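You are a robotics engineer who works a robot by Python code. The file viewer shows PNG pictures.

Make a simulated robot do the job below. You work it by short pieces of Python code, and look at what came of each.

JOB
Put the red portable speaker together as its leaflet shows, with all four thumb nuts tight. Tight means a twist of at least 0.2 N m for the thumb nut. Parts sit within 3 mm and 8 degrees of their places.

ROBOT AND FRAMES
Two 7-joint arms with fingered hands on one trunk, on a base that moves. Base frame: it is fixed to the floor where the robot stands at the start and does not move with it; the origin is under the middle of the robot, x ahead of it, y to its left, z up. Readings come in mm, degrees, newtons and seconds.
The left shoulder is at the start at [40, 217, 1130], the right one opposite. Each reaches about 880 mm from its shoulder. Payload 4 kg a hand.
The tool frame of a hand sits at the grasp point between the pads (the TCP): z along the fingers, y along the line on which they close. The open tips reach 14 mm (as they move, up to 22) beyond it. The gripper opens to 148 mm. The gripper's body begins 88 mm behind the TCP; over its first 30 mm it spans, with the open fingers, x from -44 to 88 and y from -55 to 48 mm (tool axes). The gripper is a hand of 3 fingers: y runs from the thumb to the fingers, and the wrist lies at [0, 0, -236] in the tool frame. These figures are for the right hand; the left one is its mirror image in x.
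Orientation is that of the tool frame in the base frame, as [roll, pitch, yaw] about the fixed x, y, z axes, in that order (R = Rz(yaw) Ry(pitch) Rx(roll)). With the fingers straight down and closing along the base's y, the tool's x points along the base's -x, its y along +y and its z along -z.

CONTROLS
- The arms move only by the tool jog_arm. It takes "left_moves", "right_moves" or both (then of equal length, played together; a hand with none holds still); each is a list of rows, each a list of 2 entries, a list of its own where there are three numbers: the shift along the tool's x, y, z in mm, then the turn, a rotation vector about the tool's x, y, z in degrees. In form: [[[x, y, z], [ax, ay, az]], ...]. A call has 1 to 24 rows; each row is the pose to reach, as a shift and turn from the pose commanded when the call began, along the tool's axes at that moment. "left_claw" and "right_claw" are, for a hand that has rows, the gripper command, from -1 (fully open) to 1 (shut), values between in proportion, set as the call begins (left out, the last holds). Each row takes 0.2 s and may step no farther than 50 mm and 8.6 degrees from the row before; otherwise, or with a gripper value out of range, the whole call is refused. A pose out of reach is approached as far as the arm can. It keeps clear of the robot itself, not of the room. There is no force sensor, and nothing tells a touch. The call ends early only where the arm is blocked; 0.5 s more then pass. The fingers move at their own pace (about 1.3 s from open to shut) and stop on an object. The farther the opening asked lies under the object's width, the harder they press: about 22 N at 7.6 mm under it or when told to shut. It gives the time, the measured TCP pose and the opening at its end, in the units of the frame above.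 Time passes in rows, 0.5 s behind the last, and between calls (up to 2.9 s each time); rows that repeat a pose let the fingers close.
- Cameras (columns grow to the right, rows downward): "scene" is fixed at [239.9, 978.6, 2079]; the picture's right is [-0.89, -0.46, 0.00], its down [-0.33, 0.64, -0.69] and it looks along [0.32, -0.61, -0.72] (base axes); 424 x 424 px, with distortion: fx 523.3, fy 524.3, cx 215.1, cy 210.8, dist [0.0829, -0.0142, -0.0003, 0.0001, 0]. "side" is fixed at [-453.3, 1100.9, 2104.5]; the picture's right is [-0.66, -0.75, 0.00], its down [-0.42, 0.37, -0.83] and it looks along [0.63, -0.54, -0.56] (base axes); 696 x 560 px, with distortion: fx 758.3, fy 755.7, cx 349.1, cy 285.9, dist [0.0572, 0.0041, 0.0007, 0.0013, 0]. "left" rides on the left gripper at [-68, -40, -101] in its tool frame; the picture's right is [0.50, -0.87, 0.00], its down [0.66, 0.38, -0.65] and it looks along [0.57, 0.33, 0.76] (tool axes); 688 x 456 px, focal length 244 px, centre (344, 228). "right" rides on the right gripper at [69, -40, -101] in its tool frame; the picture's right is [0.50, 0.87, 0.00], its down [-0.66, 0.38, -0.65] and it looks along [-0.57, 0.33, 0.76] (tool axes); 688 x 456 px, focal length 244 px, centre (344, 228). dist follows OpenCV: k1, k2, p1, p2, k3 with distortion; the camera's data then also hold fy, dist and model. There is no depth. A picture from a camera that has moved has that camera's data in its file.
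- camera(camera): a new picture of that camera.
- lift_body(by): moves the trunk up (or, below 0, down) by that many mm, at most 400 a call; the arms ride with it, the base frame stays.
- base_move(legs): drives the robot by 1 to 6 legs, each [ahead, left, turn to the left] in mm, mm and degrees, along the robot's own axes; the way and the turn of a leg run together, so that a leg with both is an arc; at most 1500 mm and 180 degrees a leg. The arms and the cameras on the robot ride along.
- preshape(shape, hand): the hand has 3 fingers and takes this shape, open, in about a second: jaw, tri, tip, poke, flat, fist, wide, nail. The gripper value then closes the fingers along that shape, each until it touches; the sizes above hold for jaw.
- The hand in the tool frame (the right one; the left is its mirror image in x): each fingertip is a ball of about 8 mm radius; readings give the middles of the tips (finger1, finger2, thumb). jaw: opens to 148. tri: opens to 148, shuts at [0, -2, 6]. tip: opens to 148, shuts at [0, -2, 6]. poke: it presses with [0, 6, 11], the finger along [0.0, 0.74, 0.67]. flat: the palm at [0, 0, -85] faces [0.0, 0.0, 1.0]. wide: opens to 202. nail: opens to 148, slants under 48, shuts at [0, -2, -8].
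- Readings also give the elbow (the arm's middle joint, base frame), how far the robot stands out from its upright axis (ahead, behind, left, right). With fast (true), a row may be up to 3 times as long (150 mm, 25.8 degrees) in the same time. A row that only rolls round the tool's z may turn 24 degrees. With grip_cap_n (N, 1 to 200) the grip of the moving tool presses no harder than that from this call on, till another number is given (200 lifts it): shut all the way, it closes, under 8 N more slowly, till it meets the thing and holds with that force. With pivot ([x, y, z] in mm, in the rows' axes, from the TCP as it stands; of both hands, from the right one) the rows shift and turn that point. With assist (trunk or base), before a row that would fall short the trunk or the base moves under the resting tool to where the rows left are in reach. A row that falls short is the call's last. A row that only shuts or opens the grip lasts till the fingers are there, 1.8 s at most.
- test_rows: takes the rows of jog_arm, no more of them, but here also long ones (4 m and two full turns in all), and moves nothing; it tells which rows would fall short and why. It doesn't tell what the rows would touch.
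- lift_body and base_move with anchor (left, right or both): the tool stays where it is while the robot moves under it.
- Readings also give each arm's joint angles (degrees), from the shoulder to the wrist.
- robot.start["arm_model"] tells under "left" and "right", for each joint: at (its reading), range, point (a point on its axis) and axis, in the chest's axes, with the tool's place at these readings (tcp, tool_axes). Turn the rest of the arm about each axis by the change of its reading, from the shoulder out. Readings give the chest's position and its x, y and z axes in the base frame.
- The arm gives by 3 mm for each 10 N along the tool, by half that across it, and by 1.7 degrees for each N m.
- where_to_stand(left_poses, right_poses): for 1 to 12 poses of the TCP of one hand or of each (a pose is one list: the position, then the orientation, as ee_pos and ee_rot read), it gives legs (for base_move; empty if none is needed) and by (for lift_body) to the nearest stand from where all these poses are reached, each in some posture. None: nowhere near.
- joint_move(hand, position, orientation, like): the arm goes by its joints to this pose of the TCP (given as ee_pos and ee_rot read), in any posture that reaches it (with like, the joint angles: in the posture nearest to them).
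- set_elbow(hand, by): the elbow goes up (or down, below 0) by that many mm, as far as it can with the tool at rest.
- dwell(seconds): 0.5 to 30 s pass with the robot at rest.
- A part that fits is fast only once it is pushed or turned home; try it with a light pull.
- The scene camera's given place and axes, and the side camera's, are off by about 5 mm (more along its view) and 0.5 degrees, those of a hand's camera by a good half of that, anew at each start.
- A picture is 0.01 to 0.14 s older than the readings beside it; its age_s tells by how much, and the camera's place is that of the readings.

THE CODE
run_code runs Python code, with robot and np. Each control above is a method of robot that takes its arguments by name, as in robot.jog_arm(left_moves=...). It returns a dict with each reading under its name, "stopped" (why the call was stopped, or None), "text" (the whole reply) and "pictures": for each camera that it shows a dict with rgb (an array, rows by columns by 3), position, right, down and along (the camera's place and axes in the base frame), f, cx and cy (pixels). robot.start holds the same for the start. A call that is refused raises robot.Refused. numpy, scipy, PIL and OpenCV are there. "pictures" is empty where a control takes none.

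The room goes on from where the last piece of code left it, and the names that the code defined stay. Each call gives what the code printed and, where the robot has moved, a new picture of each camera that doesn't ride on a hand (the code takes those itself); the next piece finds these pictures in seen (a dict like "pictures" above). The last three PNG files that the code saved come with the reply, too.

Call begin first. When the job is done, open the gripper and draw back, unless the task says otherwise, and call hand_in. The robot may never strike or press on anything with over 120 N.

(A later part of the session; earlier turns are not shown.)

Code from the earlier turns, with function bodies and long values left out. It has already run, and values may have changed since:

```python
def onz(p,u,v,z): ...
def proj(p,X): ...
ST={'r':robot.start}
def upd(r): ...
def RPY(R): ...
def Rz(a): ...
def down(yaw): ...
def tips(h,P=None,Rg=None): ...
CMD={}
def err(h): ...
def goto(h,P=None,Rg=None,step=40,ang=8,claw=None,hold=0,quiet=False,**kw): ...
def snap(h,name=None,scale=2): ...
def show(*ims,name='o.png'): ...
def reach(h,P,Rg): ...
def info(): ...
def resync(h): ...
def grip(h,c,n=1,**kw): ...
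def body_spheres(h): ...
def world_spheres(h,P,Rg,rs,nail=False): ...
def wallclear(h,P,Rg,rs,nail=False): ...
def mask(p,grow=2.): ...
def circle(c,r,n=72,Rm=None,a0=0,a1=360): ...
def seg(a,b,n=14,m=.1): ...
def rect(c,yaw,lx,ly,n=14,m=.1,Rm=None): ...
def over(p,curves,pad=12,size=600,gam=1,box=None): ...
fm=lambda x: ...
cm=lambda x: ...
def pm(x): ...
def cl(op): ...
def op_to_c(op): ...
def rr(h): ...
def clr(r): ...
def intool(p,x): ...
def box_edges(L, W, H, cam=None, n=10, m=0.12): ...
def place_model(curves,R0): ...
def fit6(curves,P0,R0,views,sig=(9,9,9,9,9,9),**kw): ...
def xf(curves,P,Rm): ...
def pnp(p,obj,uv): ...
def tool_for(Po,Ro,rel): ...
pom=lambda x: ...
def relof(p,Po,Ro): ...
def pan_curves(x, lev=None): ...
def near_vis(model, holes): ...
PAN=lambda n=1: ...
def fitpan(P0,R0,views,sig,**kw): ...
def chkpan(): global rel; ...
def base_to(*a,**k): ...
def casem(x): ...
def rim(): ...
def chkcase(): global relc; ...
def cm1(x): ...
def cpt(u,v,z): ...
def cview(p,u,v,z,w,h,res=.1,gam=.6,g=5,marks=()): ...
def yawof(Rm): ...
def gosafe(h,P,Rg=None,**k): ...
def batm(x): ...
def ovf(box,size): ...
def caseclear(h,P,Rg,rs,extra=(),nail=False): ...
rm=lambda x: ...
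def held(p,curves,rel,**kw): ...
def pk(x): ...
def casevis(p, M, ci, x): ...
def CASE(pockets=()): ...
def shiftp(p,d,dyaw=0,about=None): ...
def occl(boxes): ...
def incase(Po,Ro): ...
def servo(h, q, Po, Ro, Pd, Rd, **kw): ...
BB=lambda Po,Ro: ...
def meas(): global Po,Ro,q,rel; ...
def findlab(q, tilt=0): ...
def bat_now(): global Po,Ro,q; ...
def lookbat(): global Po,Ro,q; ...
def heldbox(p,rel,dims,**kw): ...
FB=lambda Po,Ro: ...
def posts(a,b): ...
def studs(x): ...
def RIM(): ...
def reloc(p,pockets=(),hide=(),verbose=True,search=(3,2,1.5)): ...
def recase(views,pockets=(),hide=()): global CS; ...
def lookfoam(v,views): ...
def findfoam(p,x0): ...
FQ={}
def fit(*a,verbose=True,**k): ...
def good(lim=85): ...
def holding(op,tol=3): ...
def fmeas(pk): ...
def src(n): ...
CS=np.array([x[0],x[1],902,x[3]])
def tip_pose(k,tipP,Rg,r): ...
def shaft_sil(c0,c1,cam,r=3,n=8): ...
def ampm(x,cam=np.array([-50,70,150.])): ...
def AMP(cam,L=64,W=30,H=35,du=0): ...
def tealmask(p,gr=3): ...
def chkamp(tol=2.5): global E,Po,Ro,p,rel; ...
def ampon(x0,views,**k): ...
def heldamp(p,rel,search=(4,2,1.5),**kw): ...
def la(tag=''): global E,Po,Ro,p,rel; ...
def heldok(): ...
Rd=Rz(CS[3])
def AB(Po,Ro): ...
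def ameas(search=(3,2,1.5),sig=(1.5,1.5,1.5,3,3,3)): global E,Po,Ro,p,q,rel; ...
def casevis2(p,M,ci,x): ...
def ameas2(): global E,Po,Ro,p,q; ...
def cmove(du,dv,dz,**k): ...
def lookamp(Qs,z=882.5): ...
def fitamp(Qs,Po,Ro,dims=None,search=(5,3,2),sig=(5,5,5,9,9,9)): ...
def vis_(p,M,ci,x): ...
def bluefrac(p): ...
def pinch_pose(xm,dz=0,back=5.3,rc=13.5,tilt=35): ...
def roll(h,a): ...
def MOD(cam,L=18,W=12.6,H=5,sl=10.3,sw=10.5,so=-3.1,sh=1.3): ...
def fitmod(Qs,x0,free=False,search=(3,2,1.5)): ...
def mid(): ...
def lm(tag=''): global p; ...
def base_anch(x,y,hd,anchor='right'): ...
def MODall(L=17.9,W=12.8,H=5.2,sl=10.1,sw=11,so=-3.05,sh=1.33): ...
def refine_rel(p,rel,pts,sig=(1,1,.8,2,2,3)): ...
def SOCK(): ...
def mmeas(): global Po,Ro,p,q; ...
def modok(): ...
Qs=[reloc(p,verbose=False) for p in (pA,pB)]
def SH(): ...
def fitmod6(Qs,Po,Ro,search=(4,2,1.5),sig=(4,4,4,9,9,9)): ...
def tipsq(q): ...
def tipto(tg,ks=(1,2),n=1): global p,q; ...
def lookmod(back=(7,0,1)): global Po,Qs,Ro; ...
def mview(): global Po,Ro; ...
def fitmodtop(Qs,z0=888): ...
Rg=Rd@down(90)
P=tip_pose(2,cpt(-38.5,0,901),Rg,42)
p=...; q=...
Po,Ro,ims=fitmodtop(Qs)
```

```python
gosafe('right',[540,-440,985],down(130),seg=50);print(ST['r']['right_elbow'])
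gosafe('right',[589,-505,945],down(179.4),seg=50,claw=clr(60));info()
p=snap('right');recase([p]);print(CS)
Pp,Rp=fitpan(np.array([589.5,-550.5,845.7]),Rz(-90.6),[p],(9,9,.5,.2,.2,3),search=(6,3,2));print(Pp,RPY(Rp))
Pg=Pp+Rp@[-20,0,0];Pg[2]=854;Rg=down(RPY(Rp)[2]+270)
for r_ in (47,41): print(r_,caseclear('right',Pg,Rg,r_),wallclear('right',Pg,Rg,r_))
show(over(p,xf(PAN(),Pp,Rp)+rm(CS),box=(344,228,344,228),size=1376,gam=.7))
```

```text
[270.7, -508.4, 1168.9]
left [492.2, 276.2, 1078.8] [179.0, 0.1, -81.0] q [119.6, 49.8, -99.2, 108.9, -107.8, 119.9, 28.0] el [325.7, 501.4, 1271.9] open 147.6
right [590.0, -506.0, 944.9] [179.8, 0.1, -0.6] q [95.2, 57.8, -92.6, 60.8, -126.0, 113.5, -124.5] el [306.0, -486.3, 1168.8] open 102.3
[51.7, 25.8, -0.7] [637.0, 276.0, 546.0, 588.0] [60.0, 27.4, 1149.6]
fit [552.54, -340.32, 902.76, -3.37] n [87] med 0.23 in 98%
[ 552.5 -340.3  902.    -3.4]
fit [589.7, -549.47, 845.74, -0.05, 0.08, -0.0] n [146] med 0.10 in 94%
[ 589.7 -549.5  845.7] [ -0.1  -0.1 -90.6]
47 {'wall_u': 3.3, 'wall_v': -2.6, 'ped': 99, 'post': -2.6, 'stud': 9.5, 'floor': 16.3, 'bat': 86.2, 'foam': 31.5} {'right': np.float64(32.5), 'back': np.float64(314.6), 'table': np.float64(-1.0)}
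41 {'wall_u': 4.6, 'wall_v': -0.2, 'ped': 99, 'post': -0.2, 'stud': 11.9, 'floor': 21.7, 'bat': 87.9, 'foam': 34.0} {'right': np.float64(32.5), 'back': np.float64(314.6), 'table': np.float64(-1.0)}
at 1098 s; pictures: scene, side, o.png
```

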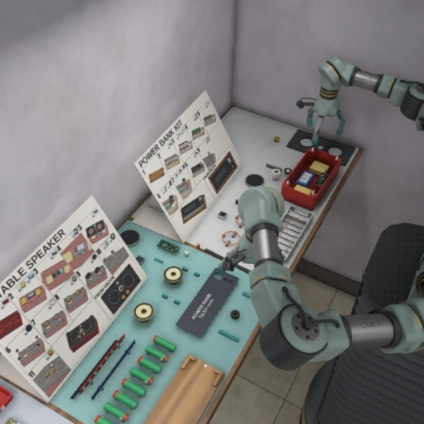

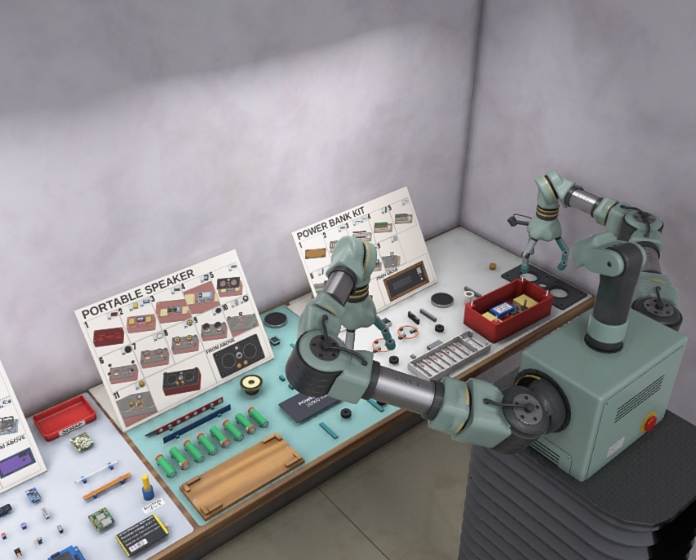

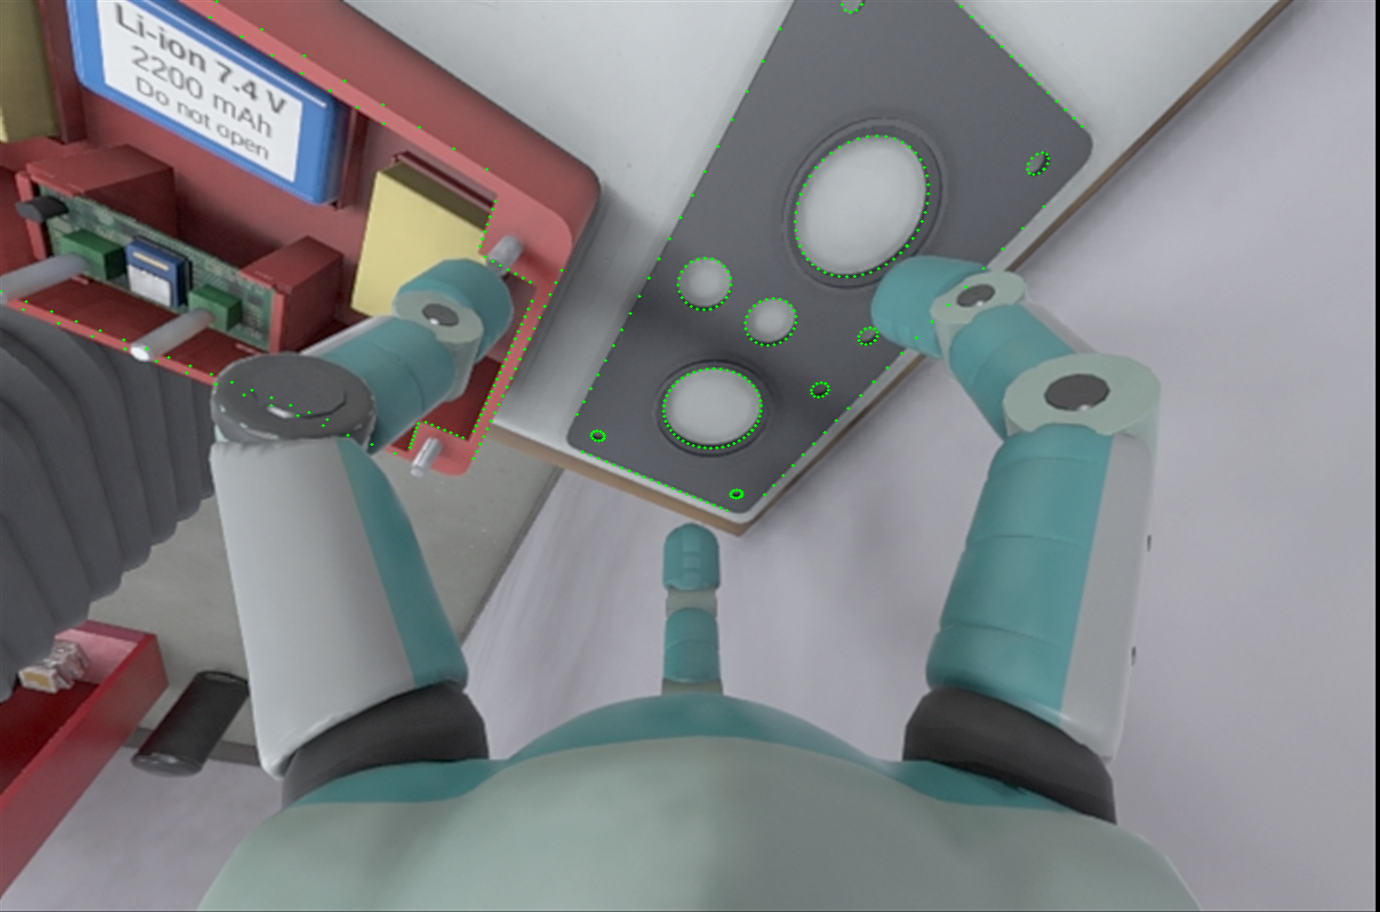

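```python
print('bin',onz(p,75,325,0),onz(p,75,325,841),onz(p,95,360,0))
H=Pp+Rp@[0,55,0];print(H)
Rg=down(RPY(Rp)[2]+270+30)   # one finger toward +x
P0=np.array([H[0]+2,H[1],858.]);print(wallclear('right',P0,Rg,10),caseclear('right',P0,Rg,10),reach('right',P0+[38,0,0],Rg))
gosafe('right',P0+[0,0,40],Rg,claw=clr(10));grip('right',clr(10),3);info()
goto('right',P0,step=10);print(err('right')[0],tips('right').round(1).tolist())
p=snap('right');show(over(p,xf(PAN(),Pp,Rp),box=(344,160,200,140),size=1000,gam=.7))
```

```text
bin [-2310.3   600.      0. ] [  64.4 -251.8  841. ] [-3169.3   522.5     0. ]
[ 644.7 -550.1  845.7]
right hand would fall short: row 2, 3 (row 2: the arm is stretched; short by 16.0 mm and 3.0 degrees; no clear posture reaches the last pose from here; it does with the base 71.0 mm ahead and -71.0 to the left; it does with the tool turned by [-8.0, -29.0, 0.0] degrees about the base axes; with assist the robot looks for a place from which the rows are in reach)
{'right': np.float64(11.9), 'back': np.float64(288.2), 'table': np.float64(3.0)} {'wall_u': 47.9, 'wall_v': 47.9, 'ped': 99, 'post': 47.9, 'stud': 64.1, 'floor': 67.7, 'bat': 99, 'foam': 85.6} False
right hand would fall short: row 2 (row 2: joint 7 at its end (1 is at the shoulder); short by 19.0 mm and 7.0 degrees; no clear posture reaches the last pose from here; it does with the base 100.0 mm ahead and 0.0 to the left; it does with the tool turned by [-8.0, -29.0, 0.0] degrees about the base axes; with assist the robot looks for a place from which the rows are in reach)
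Traceback (most recent call last):
  File "code185", line 6, in <module>
    gosafe('right',P0+[0,0,40],Rg,claw=clr(10));grip('right',clr(10),3);info()
    ~~~~~~^^^^^^^^^^^^^^^^^^^^^^^^^^^^^^^^^^^^^
  File "code64", line 12, in gosafe
    if not _gs(h,P,Rg,**k): raise RuntimeError('gosafe failed')
                            ^^^^^^^^^^^^^^^^^^^^^^^^^^^^^^^^^^^
RuntimeError: gosafe failed
at 1098 s; pictures: scene, side
```

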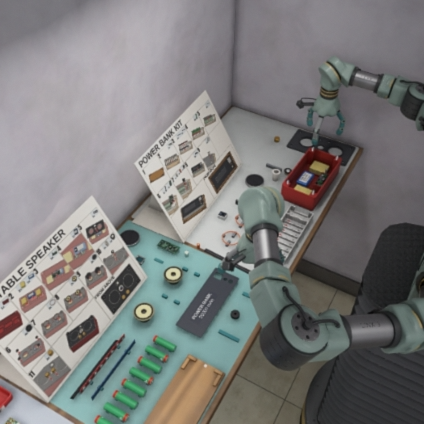

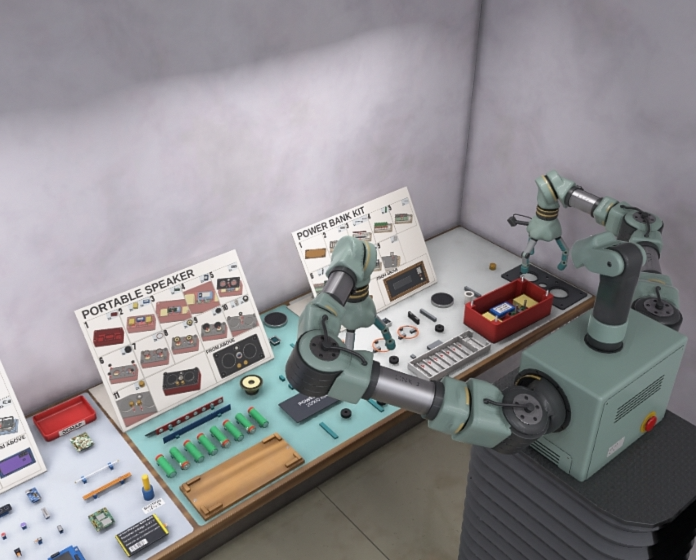

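```python
H=Pp+Rp@[0,-55,0];Rg=down(150)
P0=np.array([H[0]+6,H[1],857.5]);print(wallclear('right',P0,Rg,10),caseclear('right',P0,Rg,10),reach('right',P0+[34,0,0],Rg))
gosafe('right',P0+[0,0,45],Rg,claw=clr(10),seg=40);grip('right',clr(10),3);info()
goto('right',P0,step=10);print(err('right')[0],tips('right').round(1).tolist())
goto('right',P0+[18,0,0],step=4);print(err('right')[0])
p=snap('right');Pp,Rp=fitpan(Pp+[10,0,0],Rp,[p],(9,9,.5,.2,.2,3),search=(10,6,3,2));print(Pp,RPY(Rp))
show(over(p,xf(PAN(),Pp,Rp),box=(344,160,200,140),size=1000,gam=.7))
```

```text
{'right': np.float64(13.1), 'back': np.float64(352.9), 'table': np.float64(2.5)} {'wall_u': 56.7, 'wall_v': 45.9, 'ped': 99, 'post': 48.6, 'stud': 61.6, 'floor': 65.7, 'bat': 99, 'foam': 70.6} True
left [492.1, 276.0, 1078.9] [179.0, 0.1, -81.0] q [119.5, 49.8, -99.2, 108.9, -107.8, 119.8, 28.0] el [329.8, 502.7, 1273.0] open 147.6
right [541.0, -548.8, 903.7] [-179.9, 0.2, -29.8] q [87.6, 66.3, -87.8, 66.1, -125.7, 108.7, -96.3] el [262.5, -513.4, 1144.0] open 6.2
[51.7, 25.8, -0.7] [605.0, 276.0, 546.0, 632.0] [59.6, 27.2, 1149.6]
[-0.3  0.3  0.1] [[544.6, -556.3, 851.5], [530.7, -547.9, 852.1], [544.4, -539.5, 851.4]]
[2.  0.3 0.3]
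fit [599.66, -550.01, 845.21, 0.02, 0.01, -1.22] n [78] med 0.20 in 90%
[ 599.7 -550.   845.2] [ -0.1  -0.  -91.8]
at 1105 s; pictures: scene, side, o.png
```

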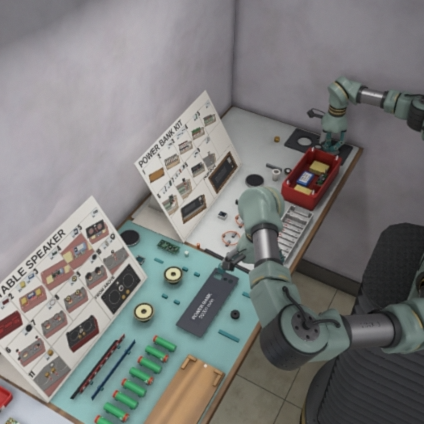

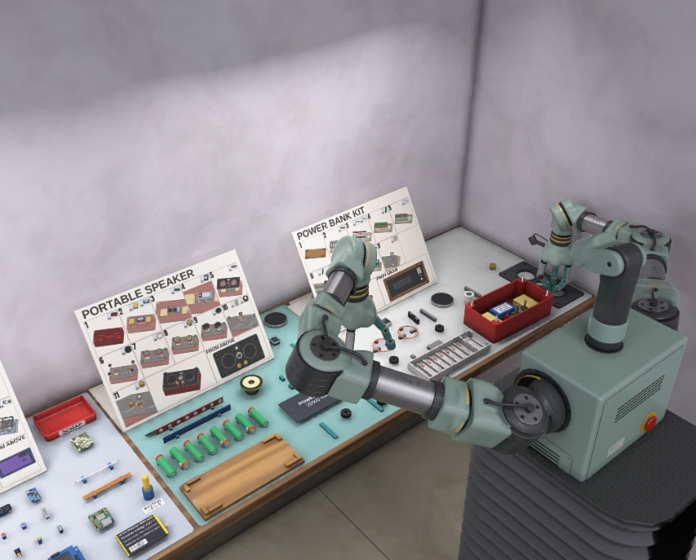

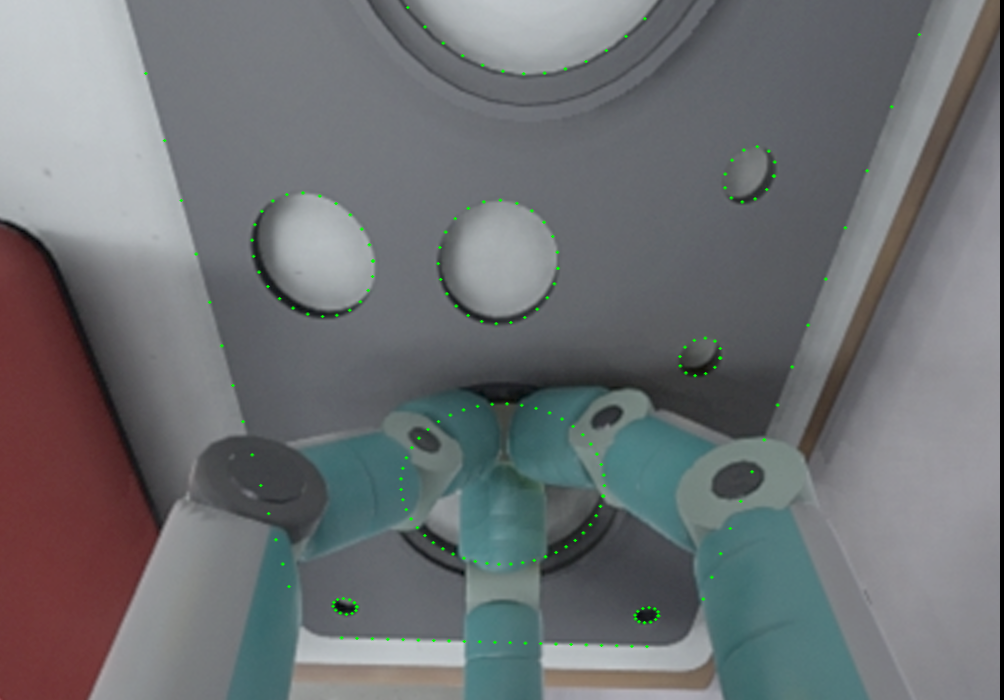

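```python
goto('right',P0+[35,-2.5,0],step=4)
goto('right',P0+[30,-2.5,0]);goto('right',P0+[30,0,45],step=15)
gosafe('right',[612,-515,940],down(179.4),seg=50,claw=clr(60));grip('right',clr(60))
p=snap('right');Pp,Rp=fitpan(Pp+[17,-1,0],Rp,[p],(9,9,.5,.2,.2,3),search=(10,6,3,2));print(Pp,RPY(Rp))
Pg=Pp+Rp@[-20,0,0];Pg[2]=854;Rg=down(RPY(Rp)[2]+270)
for r_ in (47,41): print(r_,caseclear('right',Pg,Rg,r_),wallclear('right',Pg,Rg,r_))
print(reach('right',Pg,Rg));info()
show(over(p,xf(PAN(),Pp,Rp)+rm(CS),box=(344,160,250,160),size=1100,gam=.7))
```

```text
fit [616.66, -551.05, 845.1, -0.04, 0.04, 0.12] n [134] med 0.10 in 98%
[ 616.7 -551.   845.1] [ -0.1  -0.1 -91.7]
47 {'wall_u': 6.0, 'wall_v': 6.0, 'ped': 99, 'post': 6.0, 'stud': 22.6, 'floor': 20.2, 'bat': 91.9, 'foam': 49.7} {'right': np.float64(30.9), 'back': np.float64(286.5), 'table': np.float64(-1.0)}
41 {'wall_u': 7.3, 'wall_v': 7.3, 'ped': 99, 'post': 7.3, 'stud': 24.1, 'floor': 25.0, 'bat': 93.6, 'foam': 51.4} {'right': np.float64(30.9), 'back': np.float64(286.5), 'table': np.float64(-1.0)}
True
left [492.1, 276.2, 1078.8] [179.0, 0.1, -81.0] q [119.6, 49.8, -99.2, 109.0, -107.8, 119.9, 28.0] el [328.4, 501.9, 1272.3] open 147.6
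right [610.7, -514.1, 941.6] [180.0, 0.2, -0.9] q [95.2, 52.5, -94.6, 49.3, -123.9, 112.0, -129.8] el [332.4, -463.3, 1170.7] open 101.2
[51.7, 25.8, -0.8] [660.0, 276.0, 546.0, 596.0] [60.0, 27.5, 1149.6]
at 1111 s; pictures: scene, side, o.png
```

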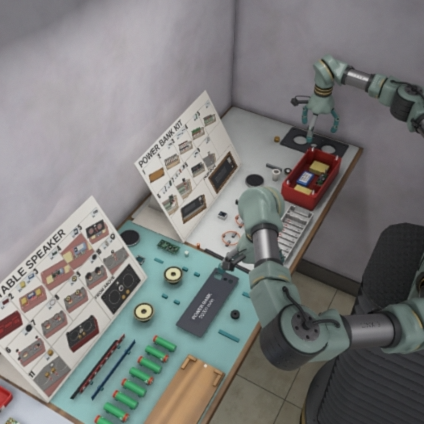

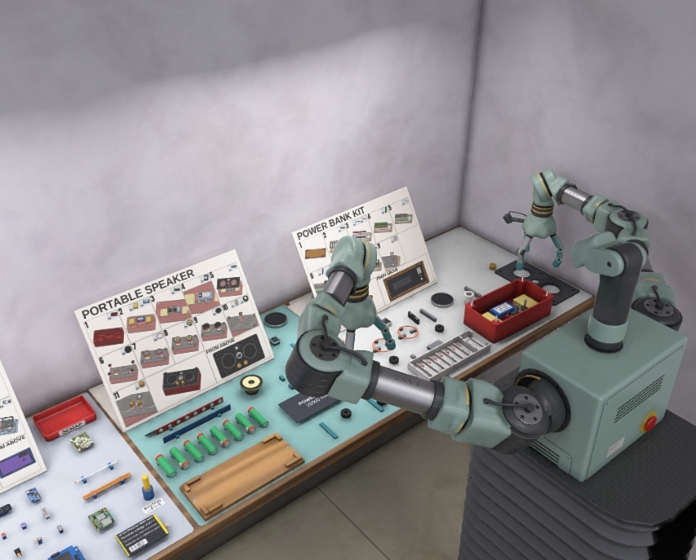

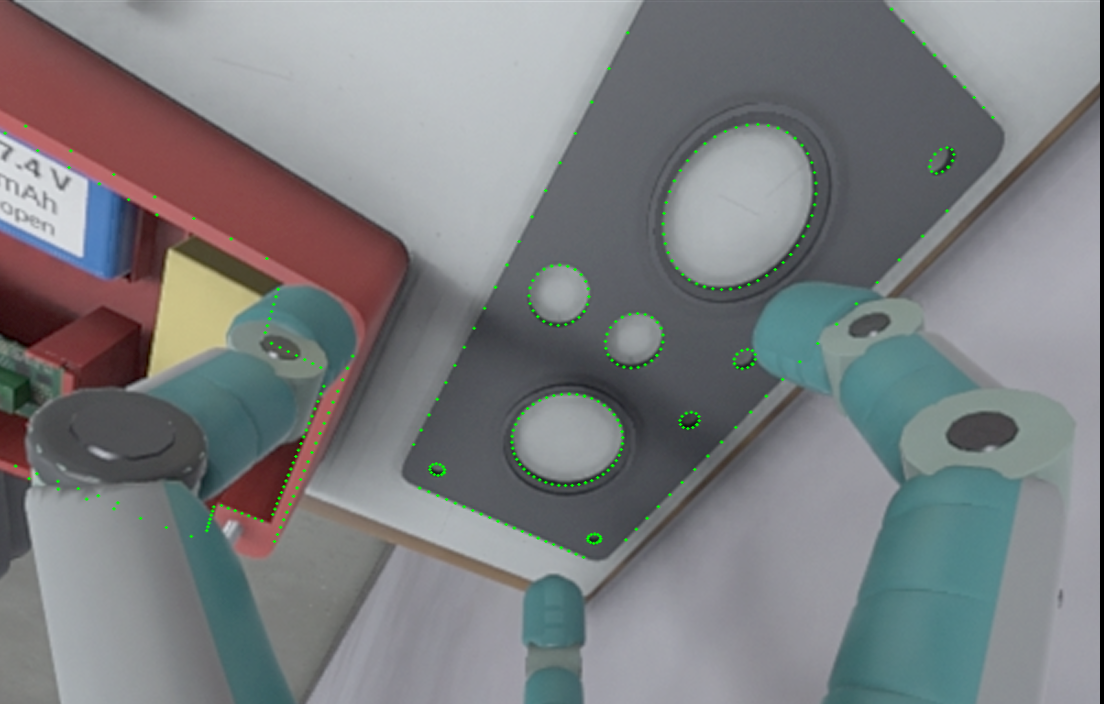

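```python
goto('right',Pg+[0,0,60],Rg,claw=clr(47));grip('right',clr(47),2)
goto('right',Pg+[0,0,8],step=12);goto('right',Pg,step=4);print(err('right')[0],((tips('right')-Pp)@Rp).round(1).tolist())
grip('right',1,5,grip_cap_n=16);print(rr('right'),err('right')[0])
p5=snap('right')
goto('right',Pg+[0,0,8],step=2);print(rr('right'),err('right')[0])
p6=snap('right')
show(*[over(p,xf(PAN(),Pp,Rp),box=(344,150,220,150),size=900,gam=.7) for p in (p5,p6)])
```

```text
[-0.3  0.6  1.5] [[2.7, 40.4, 4.7], [2.6, -40.1, 5.0], [-67.4, -0.4, 5.1]]
(array([36.1, 36.2, 35.8]), array([4.3, 6.3, 4.8])) [-1.2  1.5  3.1]
(array([35.3, 35.1, 34.7]), array([5.3, 5.8, 3.3])) [ 0.5  1.2 -0.4]
at 1118 s; pictures: scene, side, o.png
```

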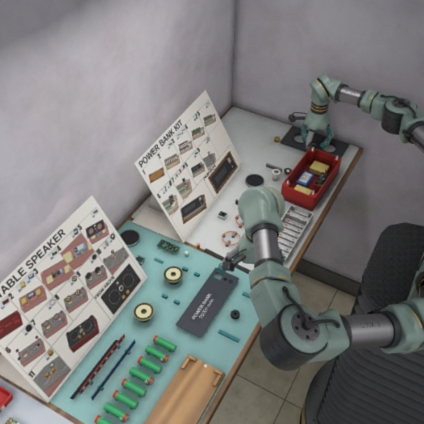

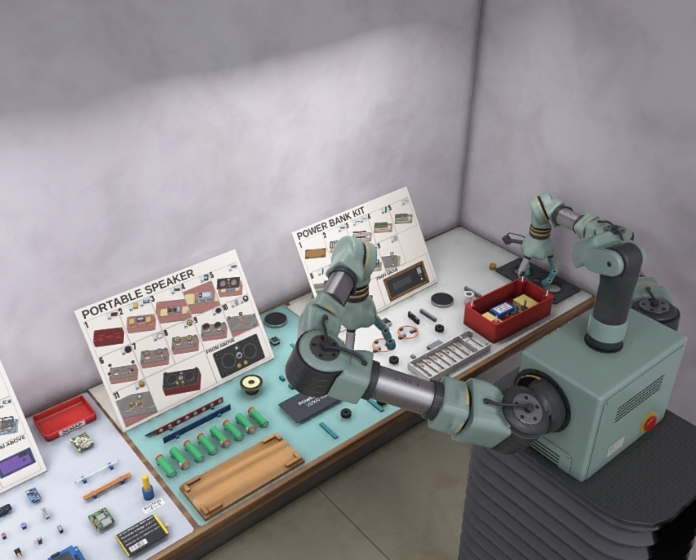

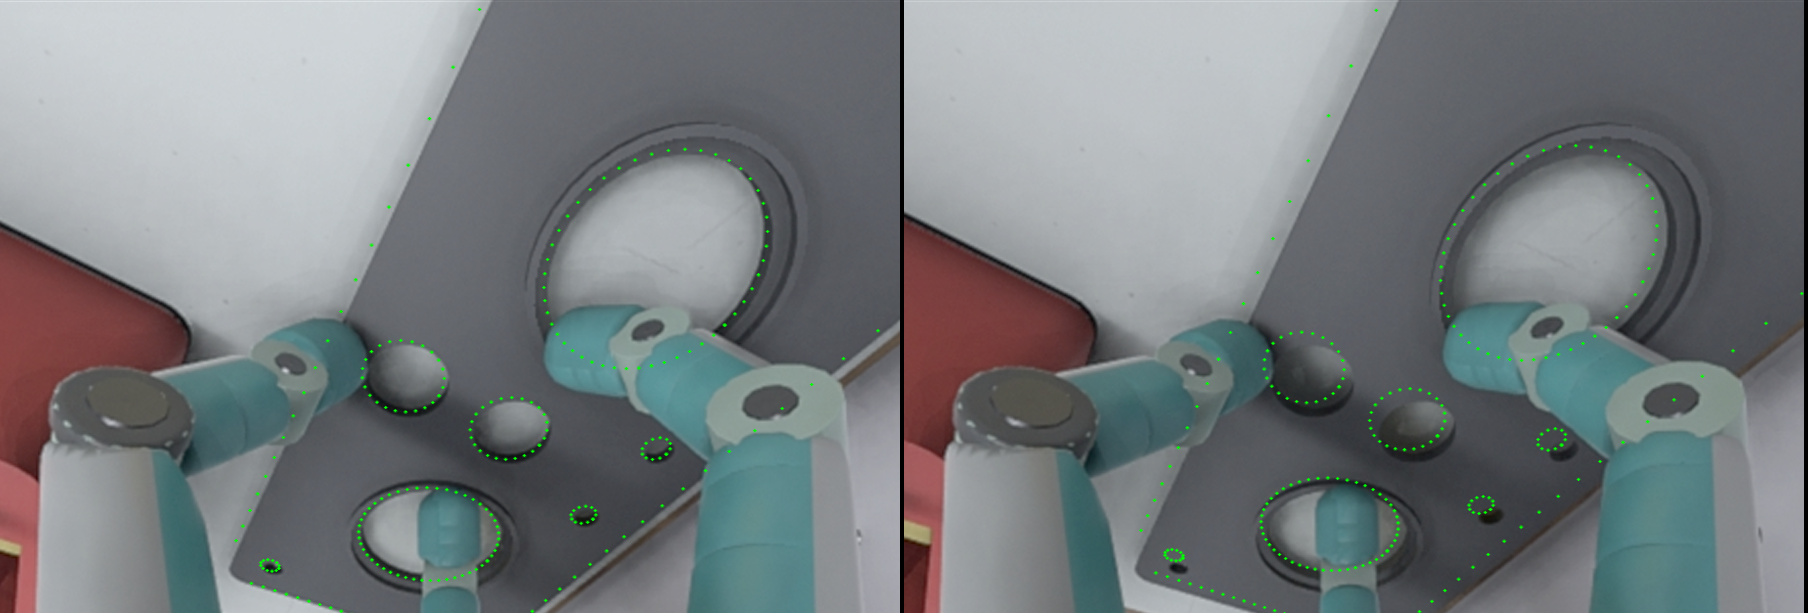

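```python
Po,Ro=fitpan(Pp+[0,-3,4],Rp@Rz(-1),[p6],(9,9,9,9,9,9),search=(10,6,3,2));rel=relof(p6,Po,Ro);print(Po,RPY(Ro),rel[0])
goto('right',CMD['right'][0]+[0,4,5],step=2)
p,Po,Ro=chkpan();print(FQ['txt'],rr('right'))
upd(robot.dwell(seconds=4));p,Po,Ro=chkpan();print(FQ['txt'],rr('right'),((tips('right')-Po)@Ro).round(1).tolist())
show(over(p,xf(PAN(),Po,Ro),box=(344,150,220,150),size=1000,gam=.7))
```

```text
fit [616.88, -554.01, 850.1, -1.24, 0.27, 1.14] n [122] med 0.32 in 82%
[ 616.9 -554.   850.1] [ -0.4  -1.3 -91.6] [-0.1 23.6 11.8]
[ 617.6 -550.5  854.6] [ -0.1   0.  -91.5] rel [-0.  23.5 12.1] [ 0.1 -0.2 89.9] [347.1, -454.4, 1132.9]
fit [617.55, -550.5, 854.65, 1.32, -0.2, 0.06] n [116] med 0.23 in 95% (array([35.3, 35.1, 34.7]), array([5.3, 5.8, 3.3]))
[ 617.6 -550.5  854.6] [ -0.1  -0.  -91.5] rel [-0.  23.5 12.1] [ 0.1 -0.3 89.9] [347.1, -454.4, 1132.9]
fit [617.57, -550.52, 854.63, -0.07, -0.0, 0.0] n [114] med 0.23 in 93% (array([35.3, 35.1, 34.7]), array([5.3, 5.8, 3.3])) [[-7.8, 33.4, 6.0], [-8.3, -30.3, 5.7], [-57.7, 1.4, 8.3]]
at 1124 s; pictures: scene, side, o.png
```

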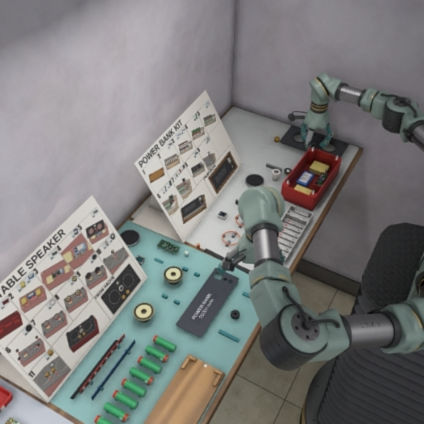

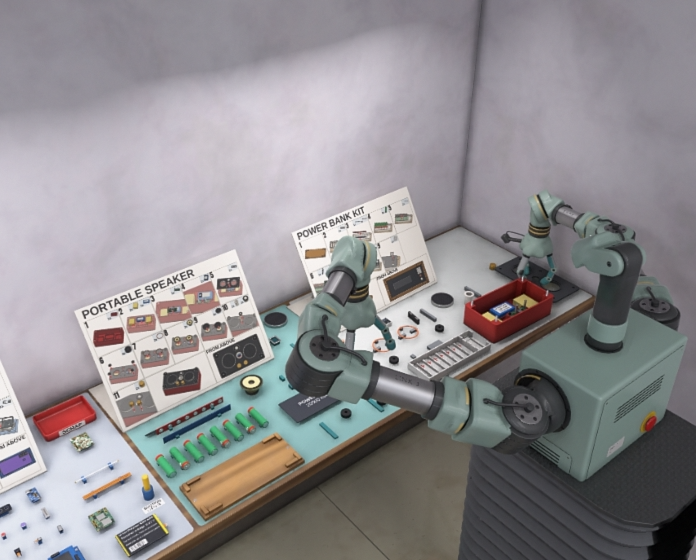

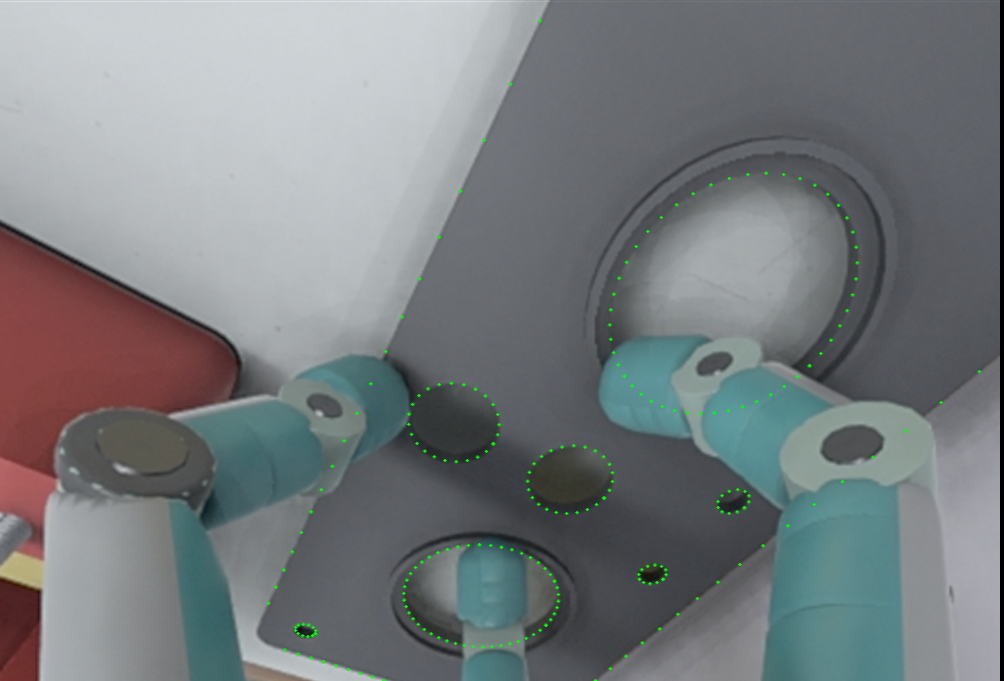

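```python
def chk(tol=2):
    global p,Po,Ro
    r0=rel[0].copy();p,Po,Ro=chkpan();good(70)
    if np.linalg.norm(rel[0]-r0)>tol or abs(rr('right')[0][0]-35)>3: raise RuntimeError('slipped')
Pt,Rt=tool_for([612,-545,890],Rz(-91.5),rel);goto('right',Pt,Rt,step=5);chk()
Pt,Rt=tool_for([605,-540,936],Rz(-91.5),rel);goto('right',Pt,Rt,step=7);chk()
Pt,Rt=tool_for([580,-440,936],Rz(-100),rel);gosafe('right',Pt,Rt,step=10,ang=3,seg=120);chk()
Pt,Rt=tool_for([565,-375,936],Rz(-140),rel);gosafe('right',Pt,Rt,step=10,ang=3,seg=120);chk()
Rpd=Rz(CS[3]+180)
Pt,Rt=tool_for(cpt(0,0,936),Rpd,rel);gosafe('right',Pt,Rt,step=10,ang=3,seg=120);chk();info()
show(over(p,xf(PAN(),Po,Ro)+rm(CS),box=(344,200,344,200),size=1376,gam=.7))
```

```text
[ 612.2 -544.5  889.7] [ -0.1   0.6 -91.5] rel [ 0.1 23.5 12.2] [ 0.2  0.3 89.9] [335.5, -462.9, 1148.1]
[ 605.1 -539.7  935.8] [  0.1   0.3 -91.5] rel [ 0.2 23.5 12.2] [ 0.1  0.4 89.9] [326.3, -470.7, 1170.2]
[ 580.4 -439.9  935.6] [  -0.1    0.5 -100. ] rel [ 0.2 23.6 12.3] [ 0.1  0.7 89.9] [311.0, -479.4, 1165.6]
[ 565.2 -374.2  936.1] [  -0.2    0.5 -139.9] rel [ 0.2 23.8 12.4] [ 0.1  1.1 89.9] [326.2, -467.4, 1155.3]
[ 551.8 -339.8  935.2] [ -0.   -0.4 176.9] rel [ 0.1 24.3 12.8] [ 0.1  1.  90. ] [331.9, -465.0, 1135.7]
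left [493.2, 277.1, 1079.9] [179.0, 0.1, -81.0] q [121.4, 49.3, -99.3, 107.6, -107.3, 121.6, 26.4] el [326.2, 496.9, 1265.5] open 147.6
right [575.7, -340.9, 947.8] [178.6, 0.2, -93.2] q [88.8, 52.7, -78.4, 86.9, -135.4, 126.7, -8.4] el [331.9, -465.0, 1135.7] open 56.7
[51.7, 25.8, -0.7] [603.0, 276.0, 544.0, 561.0] [59.5, 28.1, 1134.8]
at 1137 s; pictures: scene, side, o.png
```

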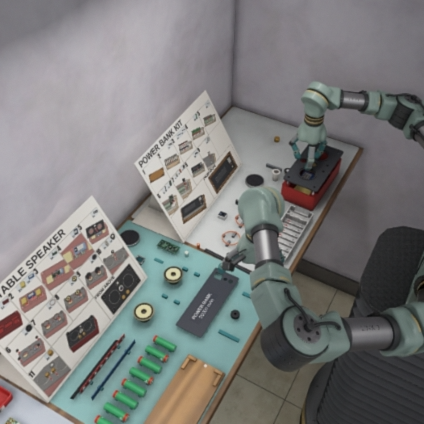

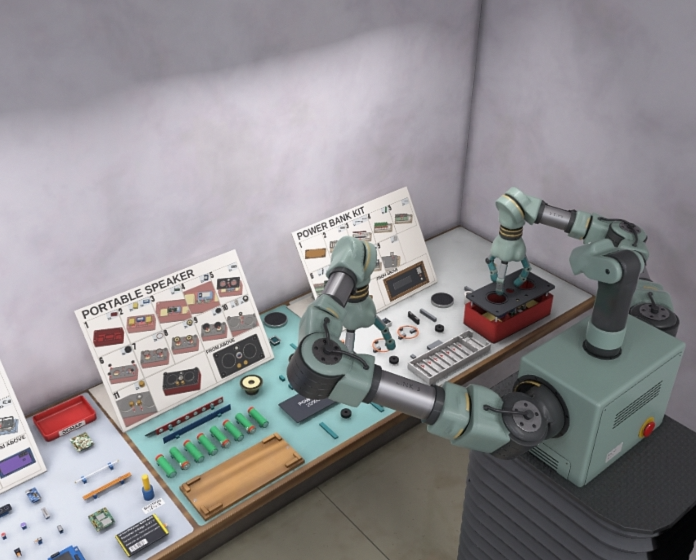

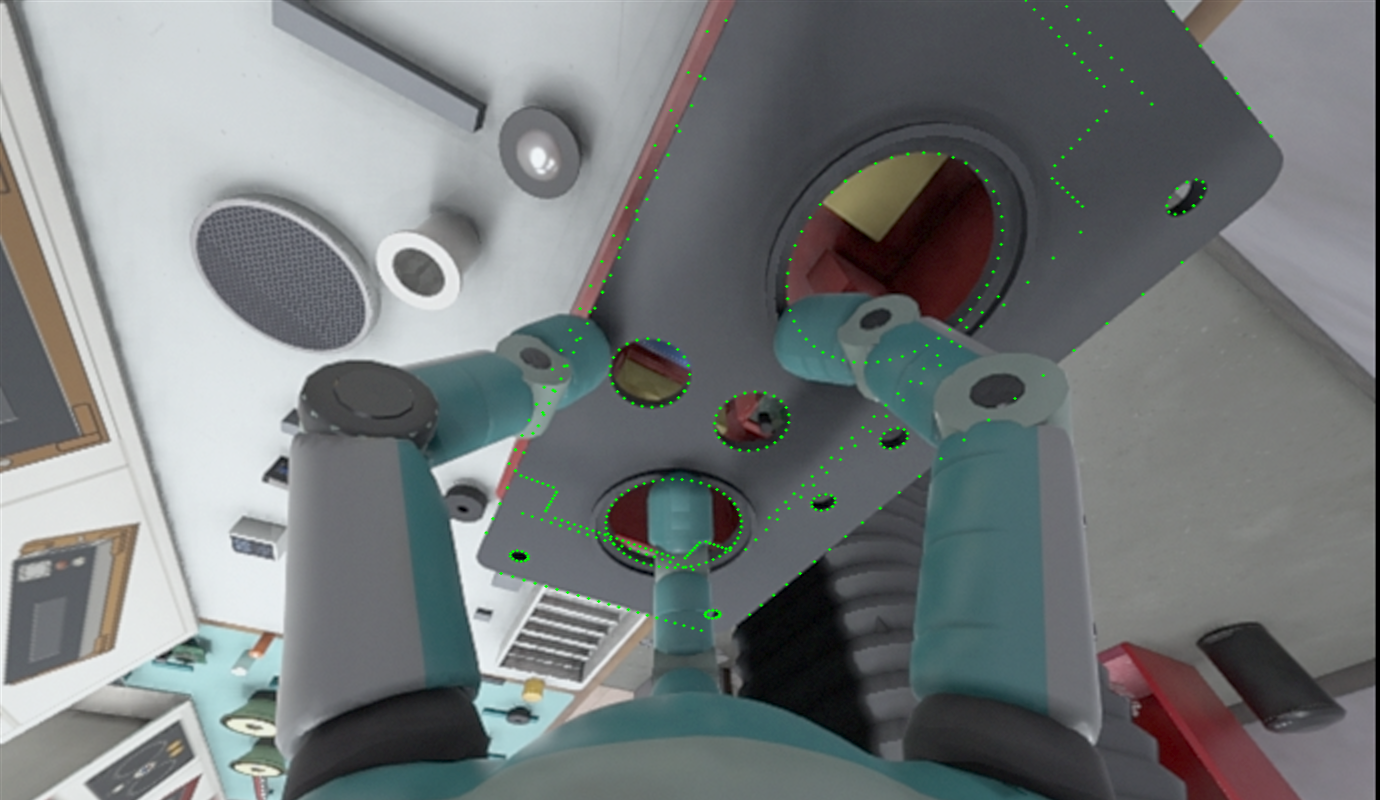

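```python
def PB(Po,Ro): return (Po,Ro,[-62,-117,-6],[62,117,3])
Pt,Rt=tool_for(cpt(-28,10,936),Rpd,rel);goto('right',Pt,Rt,step=8);chk()
q=reloc(p,(),[PB(Po,Ro)],search=(4,3,2,1.5))
xport=fit(pom,[667.8,-309.8,880],[q],sig=[5,5,.5],search=(5,3,2))
tw=lambda x:[circle(x[:3],x[3],48)]
xtw=fit(tw,[645,-360,850,14],[q],sig=[5,5,3,1],search=(6,3,2))
show(over(q,xf(PAN(),*[q['T'][0]+q['T'][1]@rel[0],q['T'][1]@rel[1]])+rm(CS)+pom(xport)+tw(xtw),box=(344,170,250,170),size=1500,gam=.7))
```

```text
[ 525.  -328.3  936. ] [  0.   -0.1 176.4] rel [ 0.2 24.4 12.9] [ 0.1  1.1 90. ] [315.4, -475.6, 1131.8]
fit [553.35, -341.64, 901.78, -3.35] n [34] med 0.04 in 100%
fit [667.42, -308.52, 879.97] n [144] med 0.24 in 100%
fit [644.26, -355.52, 850.43, 14.24] n [48] med 0.12 in 98%
at 1138 s; pictures: scene, side, o.png
```

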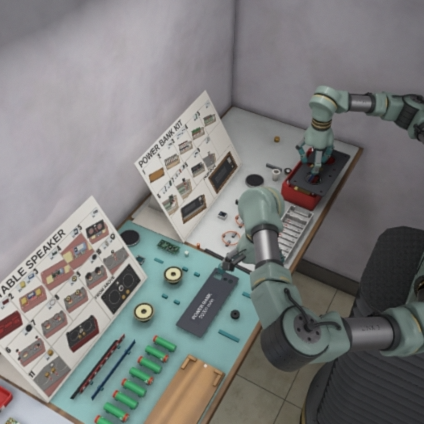

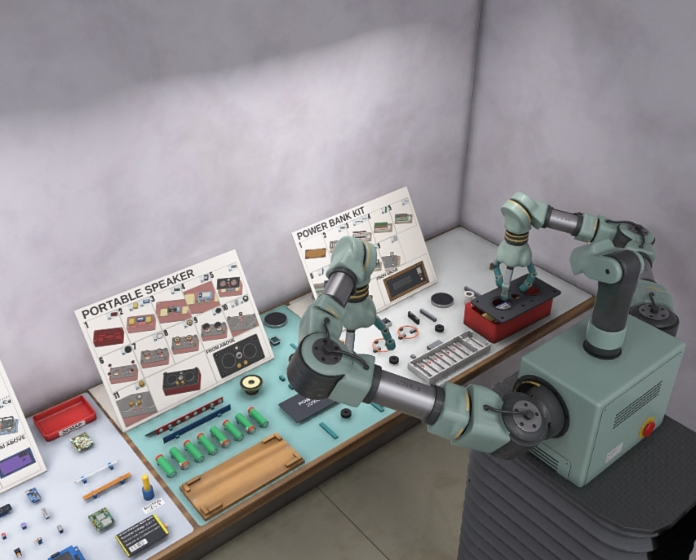

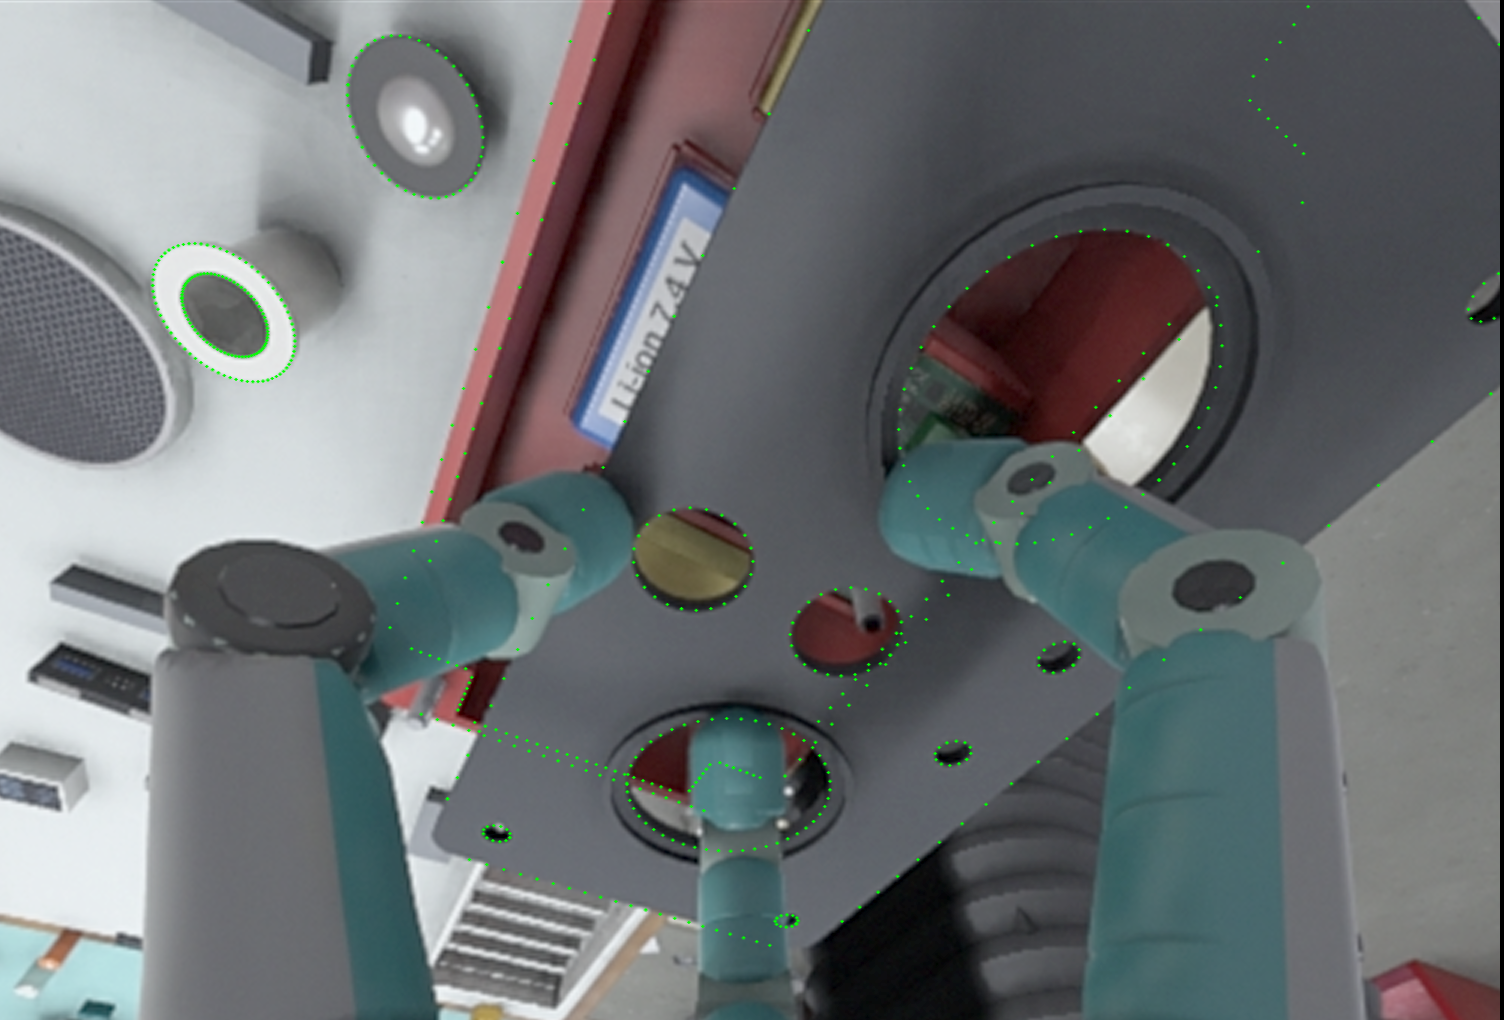

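```python
Q2=[reloc(k,verbose=False) for k in Qs]
for k in Q2: print(proj(k,xport),proj(k,xtw[:3]))
for k in Q2:
    try:
        a=fit(pom,xport,[k],sig=[5,5,.3],search=(4,3,2));b=fit(tw,xtw,[k],sig=[5,5,.3,.3],search=(4,3,2))
    except Exception as e: print(e)
q=reloc(p,('bat',),[PB(Po,Ro)],search=(3,2,1.5))
xport2=fit(pom,xport,[q],sig=[5,5,.3],search=(3,2));xtw2=fit(tw,xtw,[q],sig=[5,5,.3,.3],search=(3,2))
```

```text
[556.7 -52.5] [497.3  68.8]
[ 237.3 -241. ] [ 369.2 -107.1]
[125.6  72.3] [207.2  16.5]
numpy/_core/fromnumeric.py:3860: RuntimeWarning: Mean of empty slice.
  return _methods._mean(a, axis=axis, dtype=dtype,
numpy/_core/_methods.py:144: RuntimeWarning: invalid value encountered in scalar divide
  ret = ret.dtype.type(ret / rcount)
code35:80: RuntimeWarning: Mean of empty slice.
  if verbose: print('fit',np.round(x,2).tolist(),'n',[int(o[1].sum()) for o in obs],'med %.2f in %.0f%%'%(np.median(r),100*(r<.6).mean()))
fit [667.42, -308.52, 879.97] n [0] med nan in nan%
fit [643.8, -358.36, 850.45, 14.5] n [46] med 0.22 in 96%
fit [667.42, -308.52, 879.97] n [0] med nan in nan%
fit [644.26, -355.52, 850.43, 14.24] n [0] med nan in nan%
fit [667.15, -309.02, 879.97] n [144] med 0.26 in 100%
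fit [644.38, -355.75, 850.42, 14.17] n [31] med 0.13 in 94%
fit [553.47, -340.89, 901.12, -3.32] n [60] med 0.08 in 100%
fit [667.6, -308.99, 880.01] n [144] med 0.24 in 100%
fit [644.32, -356.16, 850.43, 14.28] n [48] med 0.13 in 98%
at 1138 s; pictures: none, as the robot has not moved
```

```python
LM=pom([667.4,-309,880])+tw([644.35,-356,850.4,14.22])
def pmeas():
    global q,Po,Ro
    chk();cur=xf(LM,-CS[:3],np.eye(3))+xf([seg([60,-100,0],[60,60,0],40,0),seg([56,-85,0],[56,60,0],40,0)],np.zeros(3),Rz(CS[3]))
    x=fit(lambda x:xf(cur,x[:3],Rz(x[3])),[*CS[:3],0],[p],sig=[4,4,1,.5],search=(4,2,1.5),vis=occl([PB(Po,Ro)]),verbose=False)
    q=shiftp(p,CS[:3]-x[:3],-x[3],x[:3]);P,Rt=q['T'];Po,Ro=P+Rt@rel[0],Rt@rel[1]
    print('  PANEL',incase(Po,Ro)[0].round(2),RPY(Rpd.T@Ro).round(2),'shift',x-[*CS[:3],0],FQ['txt'].split(' n ')[1],'err',err('right')[0])
def STUD(): return [circle(cpt(a*45,b*100,917),2.7,10) for a in(1,-1) for b in(1,-1)]+[circle(cpt(-40,b*17,917.8),3,10) for b in(1,-1)]
def pview():
    out=[]
    for c in (cpt(-45,-100,917),cpt(-40,-17,917),cpt(-40,17,917),cpt(45,100,917)):
        u=proj(q,c);out.append(over(q,STUD(),box=(u[0],u[1],16),size=400,gam=.55))
    return out
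pmeas()
for z in (930,925,923):
    servo('right',q,Po,Ro,cpt(0,0,z),Rpd,step=6,ang=2);pmeas()
show(*pview())
```

```text
[ 525.1 -328.3  936. ] [  0.   -0.  176.4] rel [ 0.2 24.4 12.8] [ 0.1  1.1 90. ] [315.4, -475.6, 1131.8]
  PANEL [-29.2  11.1 936.6] [ 0.  -0.  -0.2] shift [ 1.  -0.7 -0.6  0. ] [245] med 0.19 in 99% err [-0.6  0.3 -0.2]
[ 554.1 -341.4  928.7] [ -0.3   0.  177. ] rel [ 0.2 24.4 12.9] [ 0.1  1.  90. ] [331.1, -465.9, 1136.6]
  PANEL [  1.7  -1.6 928.6] [-0.3  0.   1.6] shift [ 0.   0.7  0.1 -1.2] [192] med 0.14 in 99% err [ 0.6  0.2 -1.1]
[ 552.5 -339.5  925.4] [  0.2  -0.2 175.5] rel [ 0.2 24.4 12.9] [ 0.  1. 90.] [332.6, -465.4, 1131.6]
  PANEL [  0.2   0.3 925.4] [ 0.1 -0.2  0.1] shift [-0.2  0.6  0.1 -1.2] [192] med 0.16 in 99% err [ 0.   1.1 -0.2]
[ 552.5 -340.2  923.9] [ -0.2  -0.5 175.4] rel [ 0.2 24.2 12.8] [-0.3  0.8 89.9] [330.5, -467.4, 1128.0]
  PANEL [  0.1  -0.5 924.6] [-0.2 -0.5 -0.1] shift [-0.1  0.6 -0.7 -1.2] [192] med 0.17 in 100% err [ 1.3 -0.7  0.3]
at 1141 s; pictures: scene, side, o.png
```

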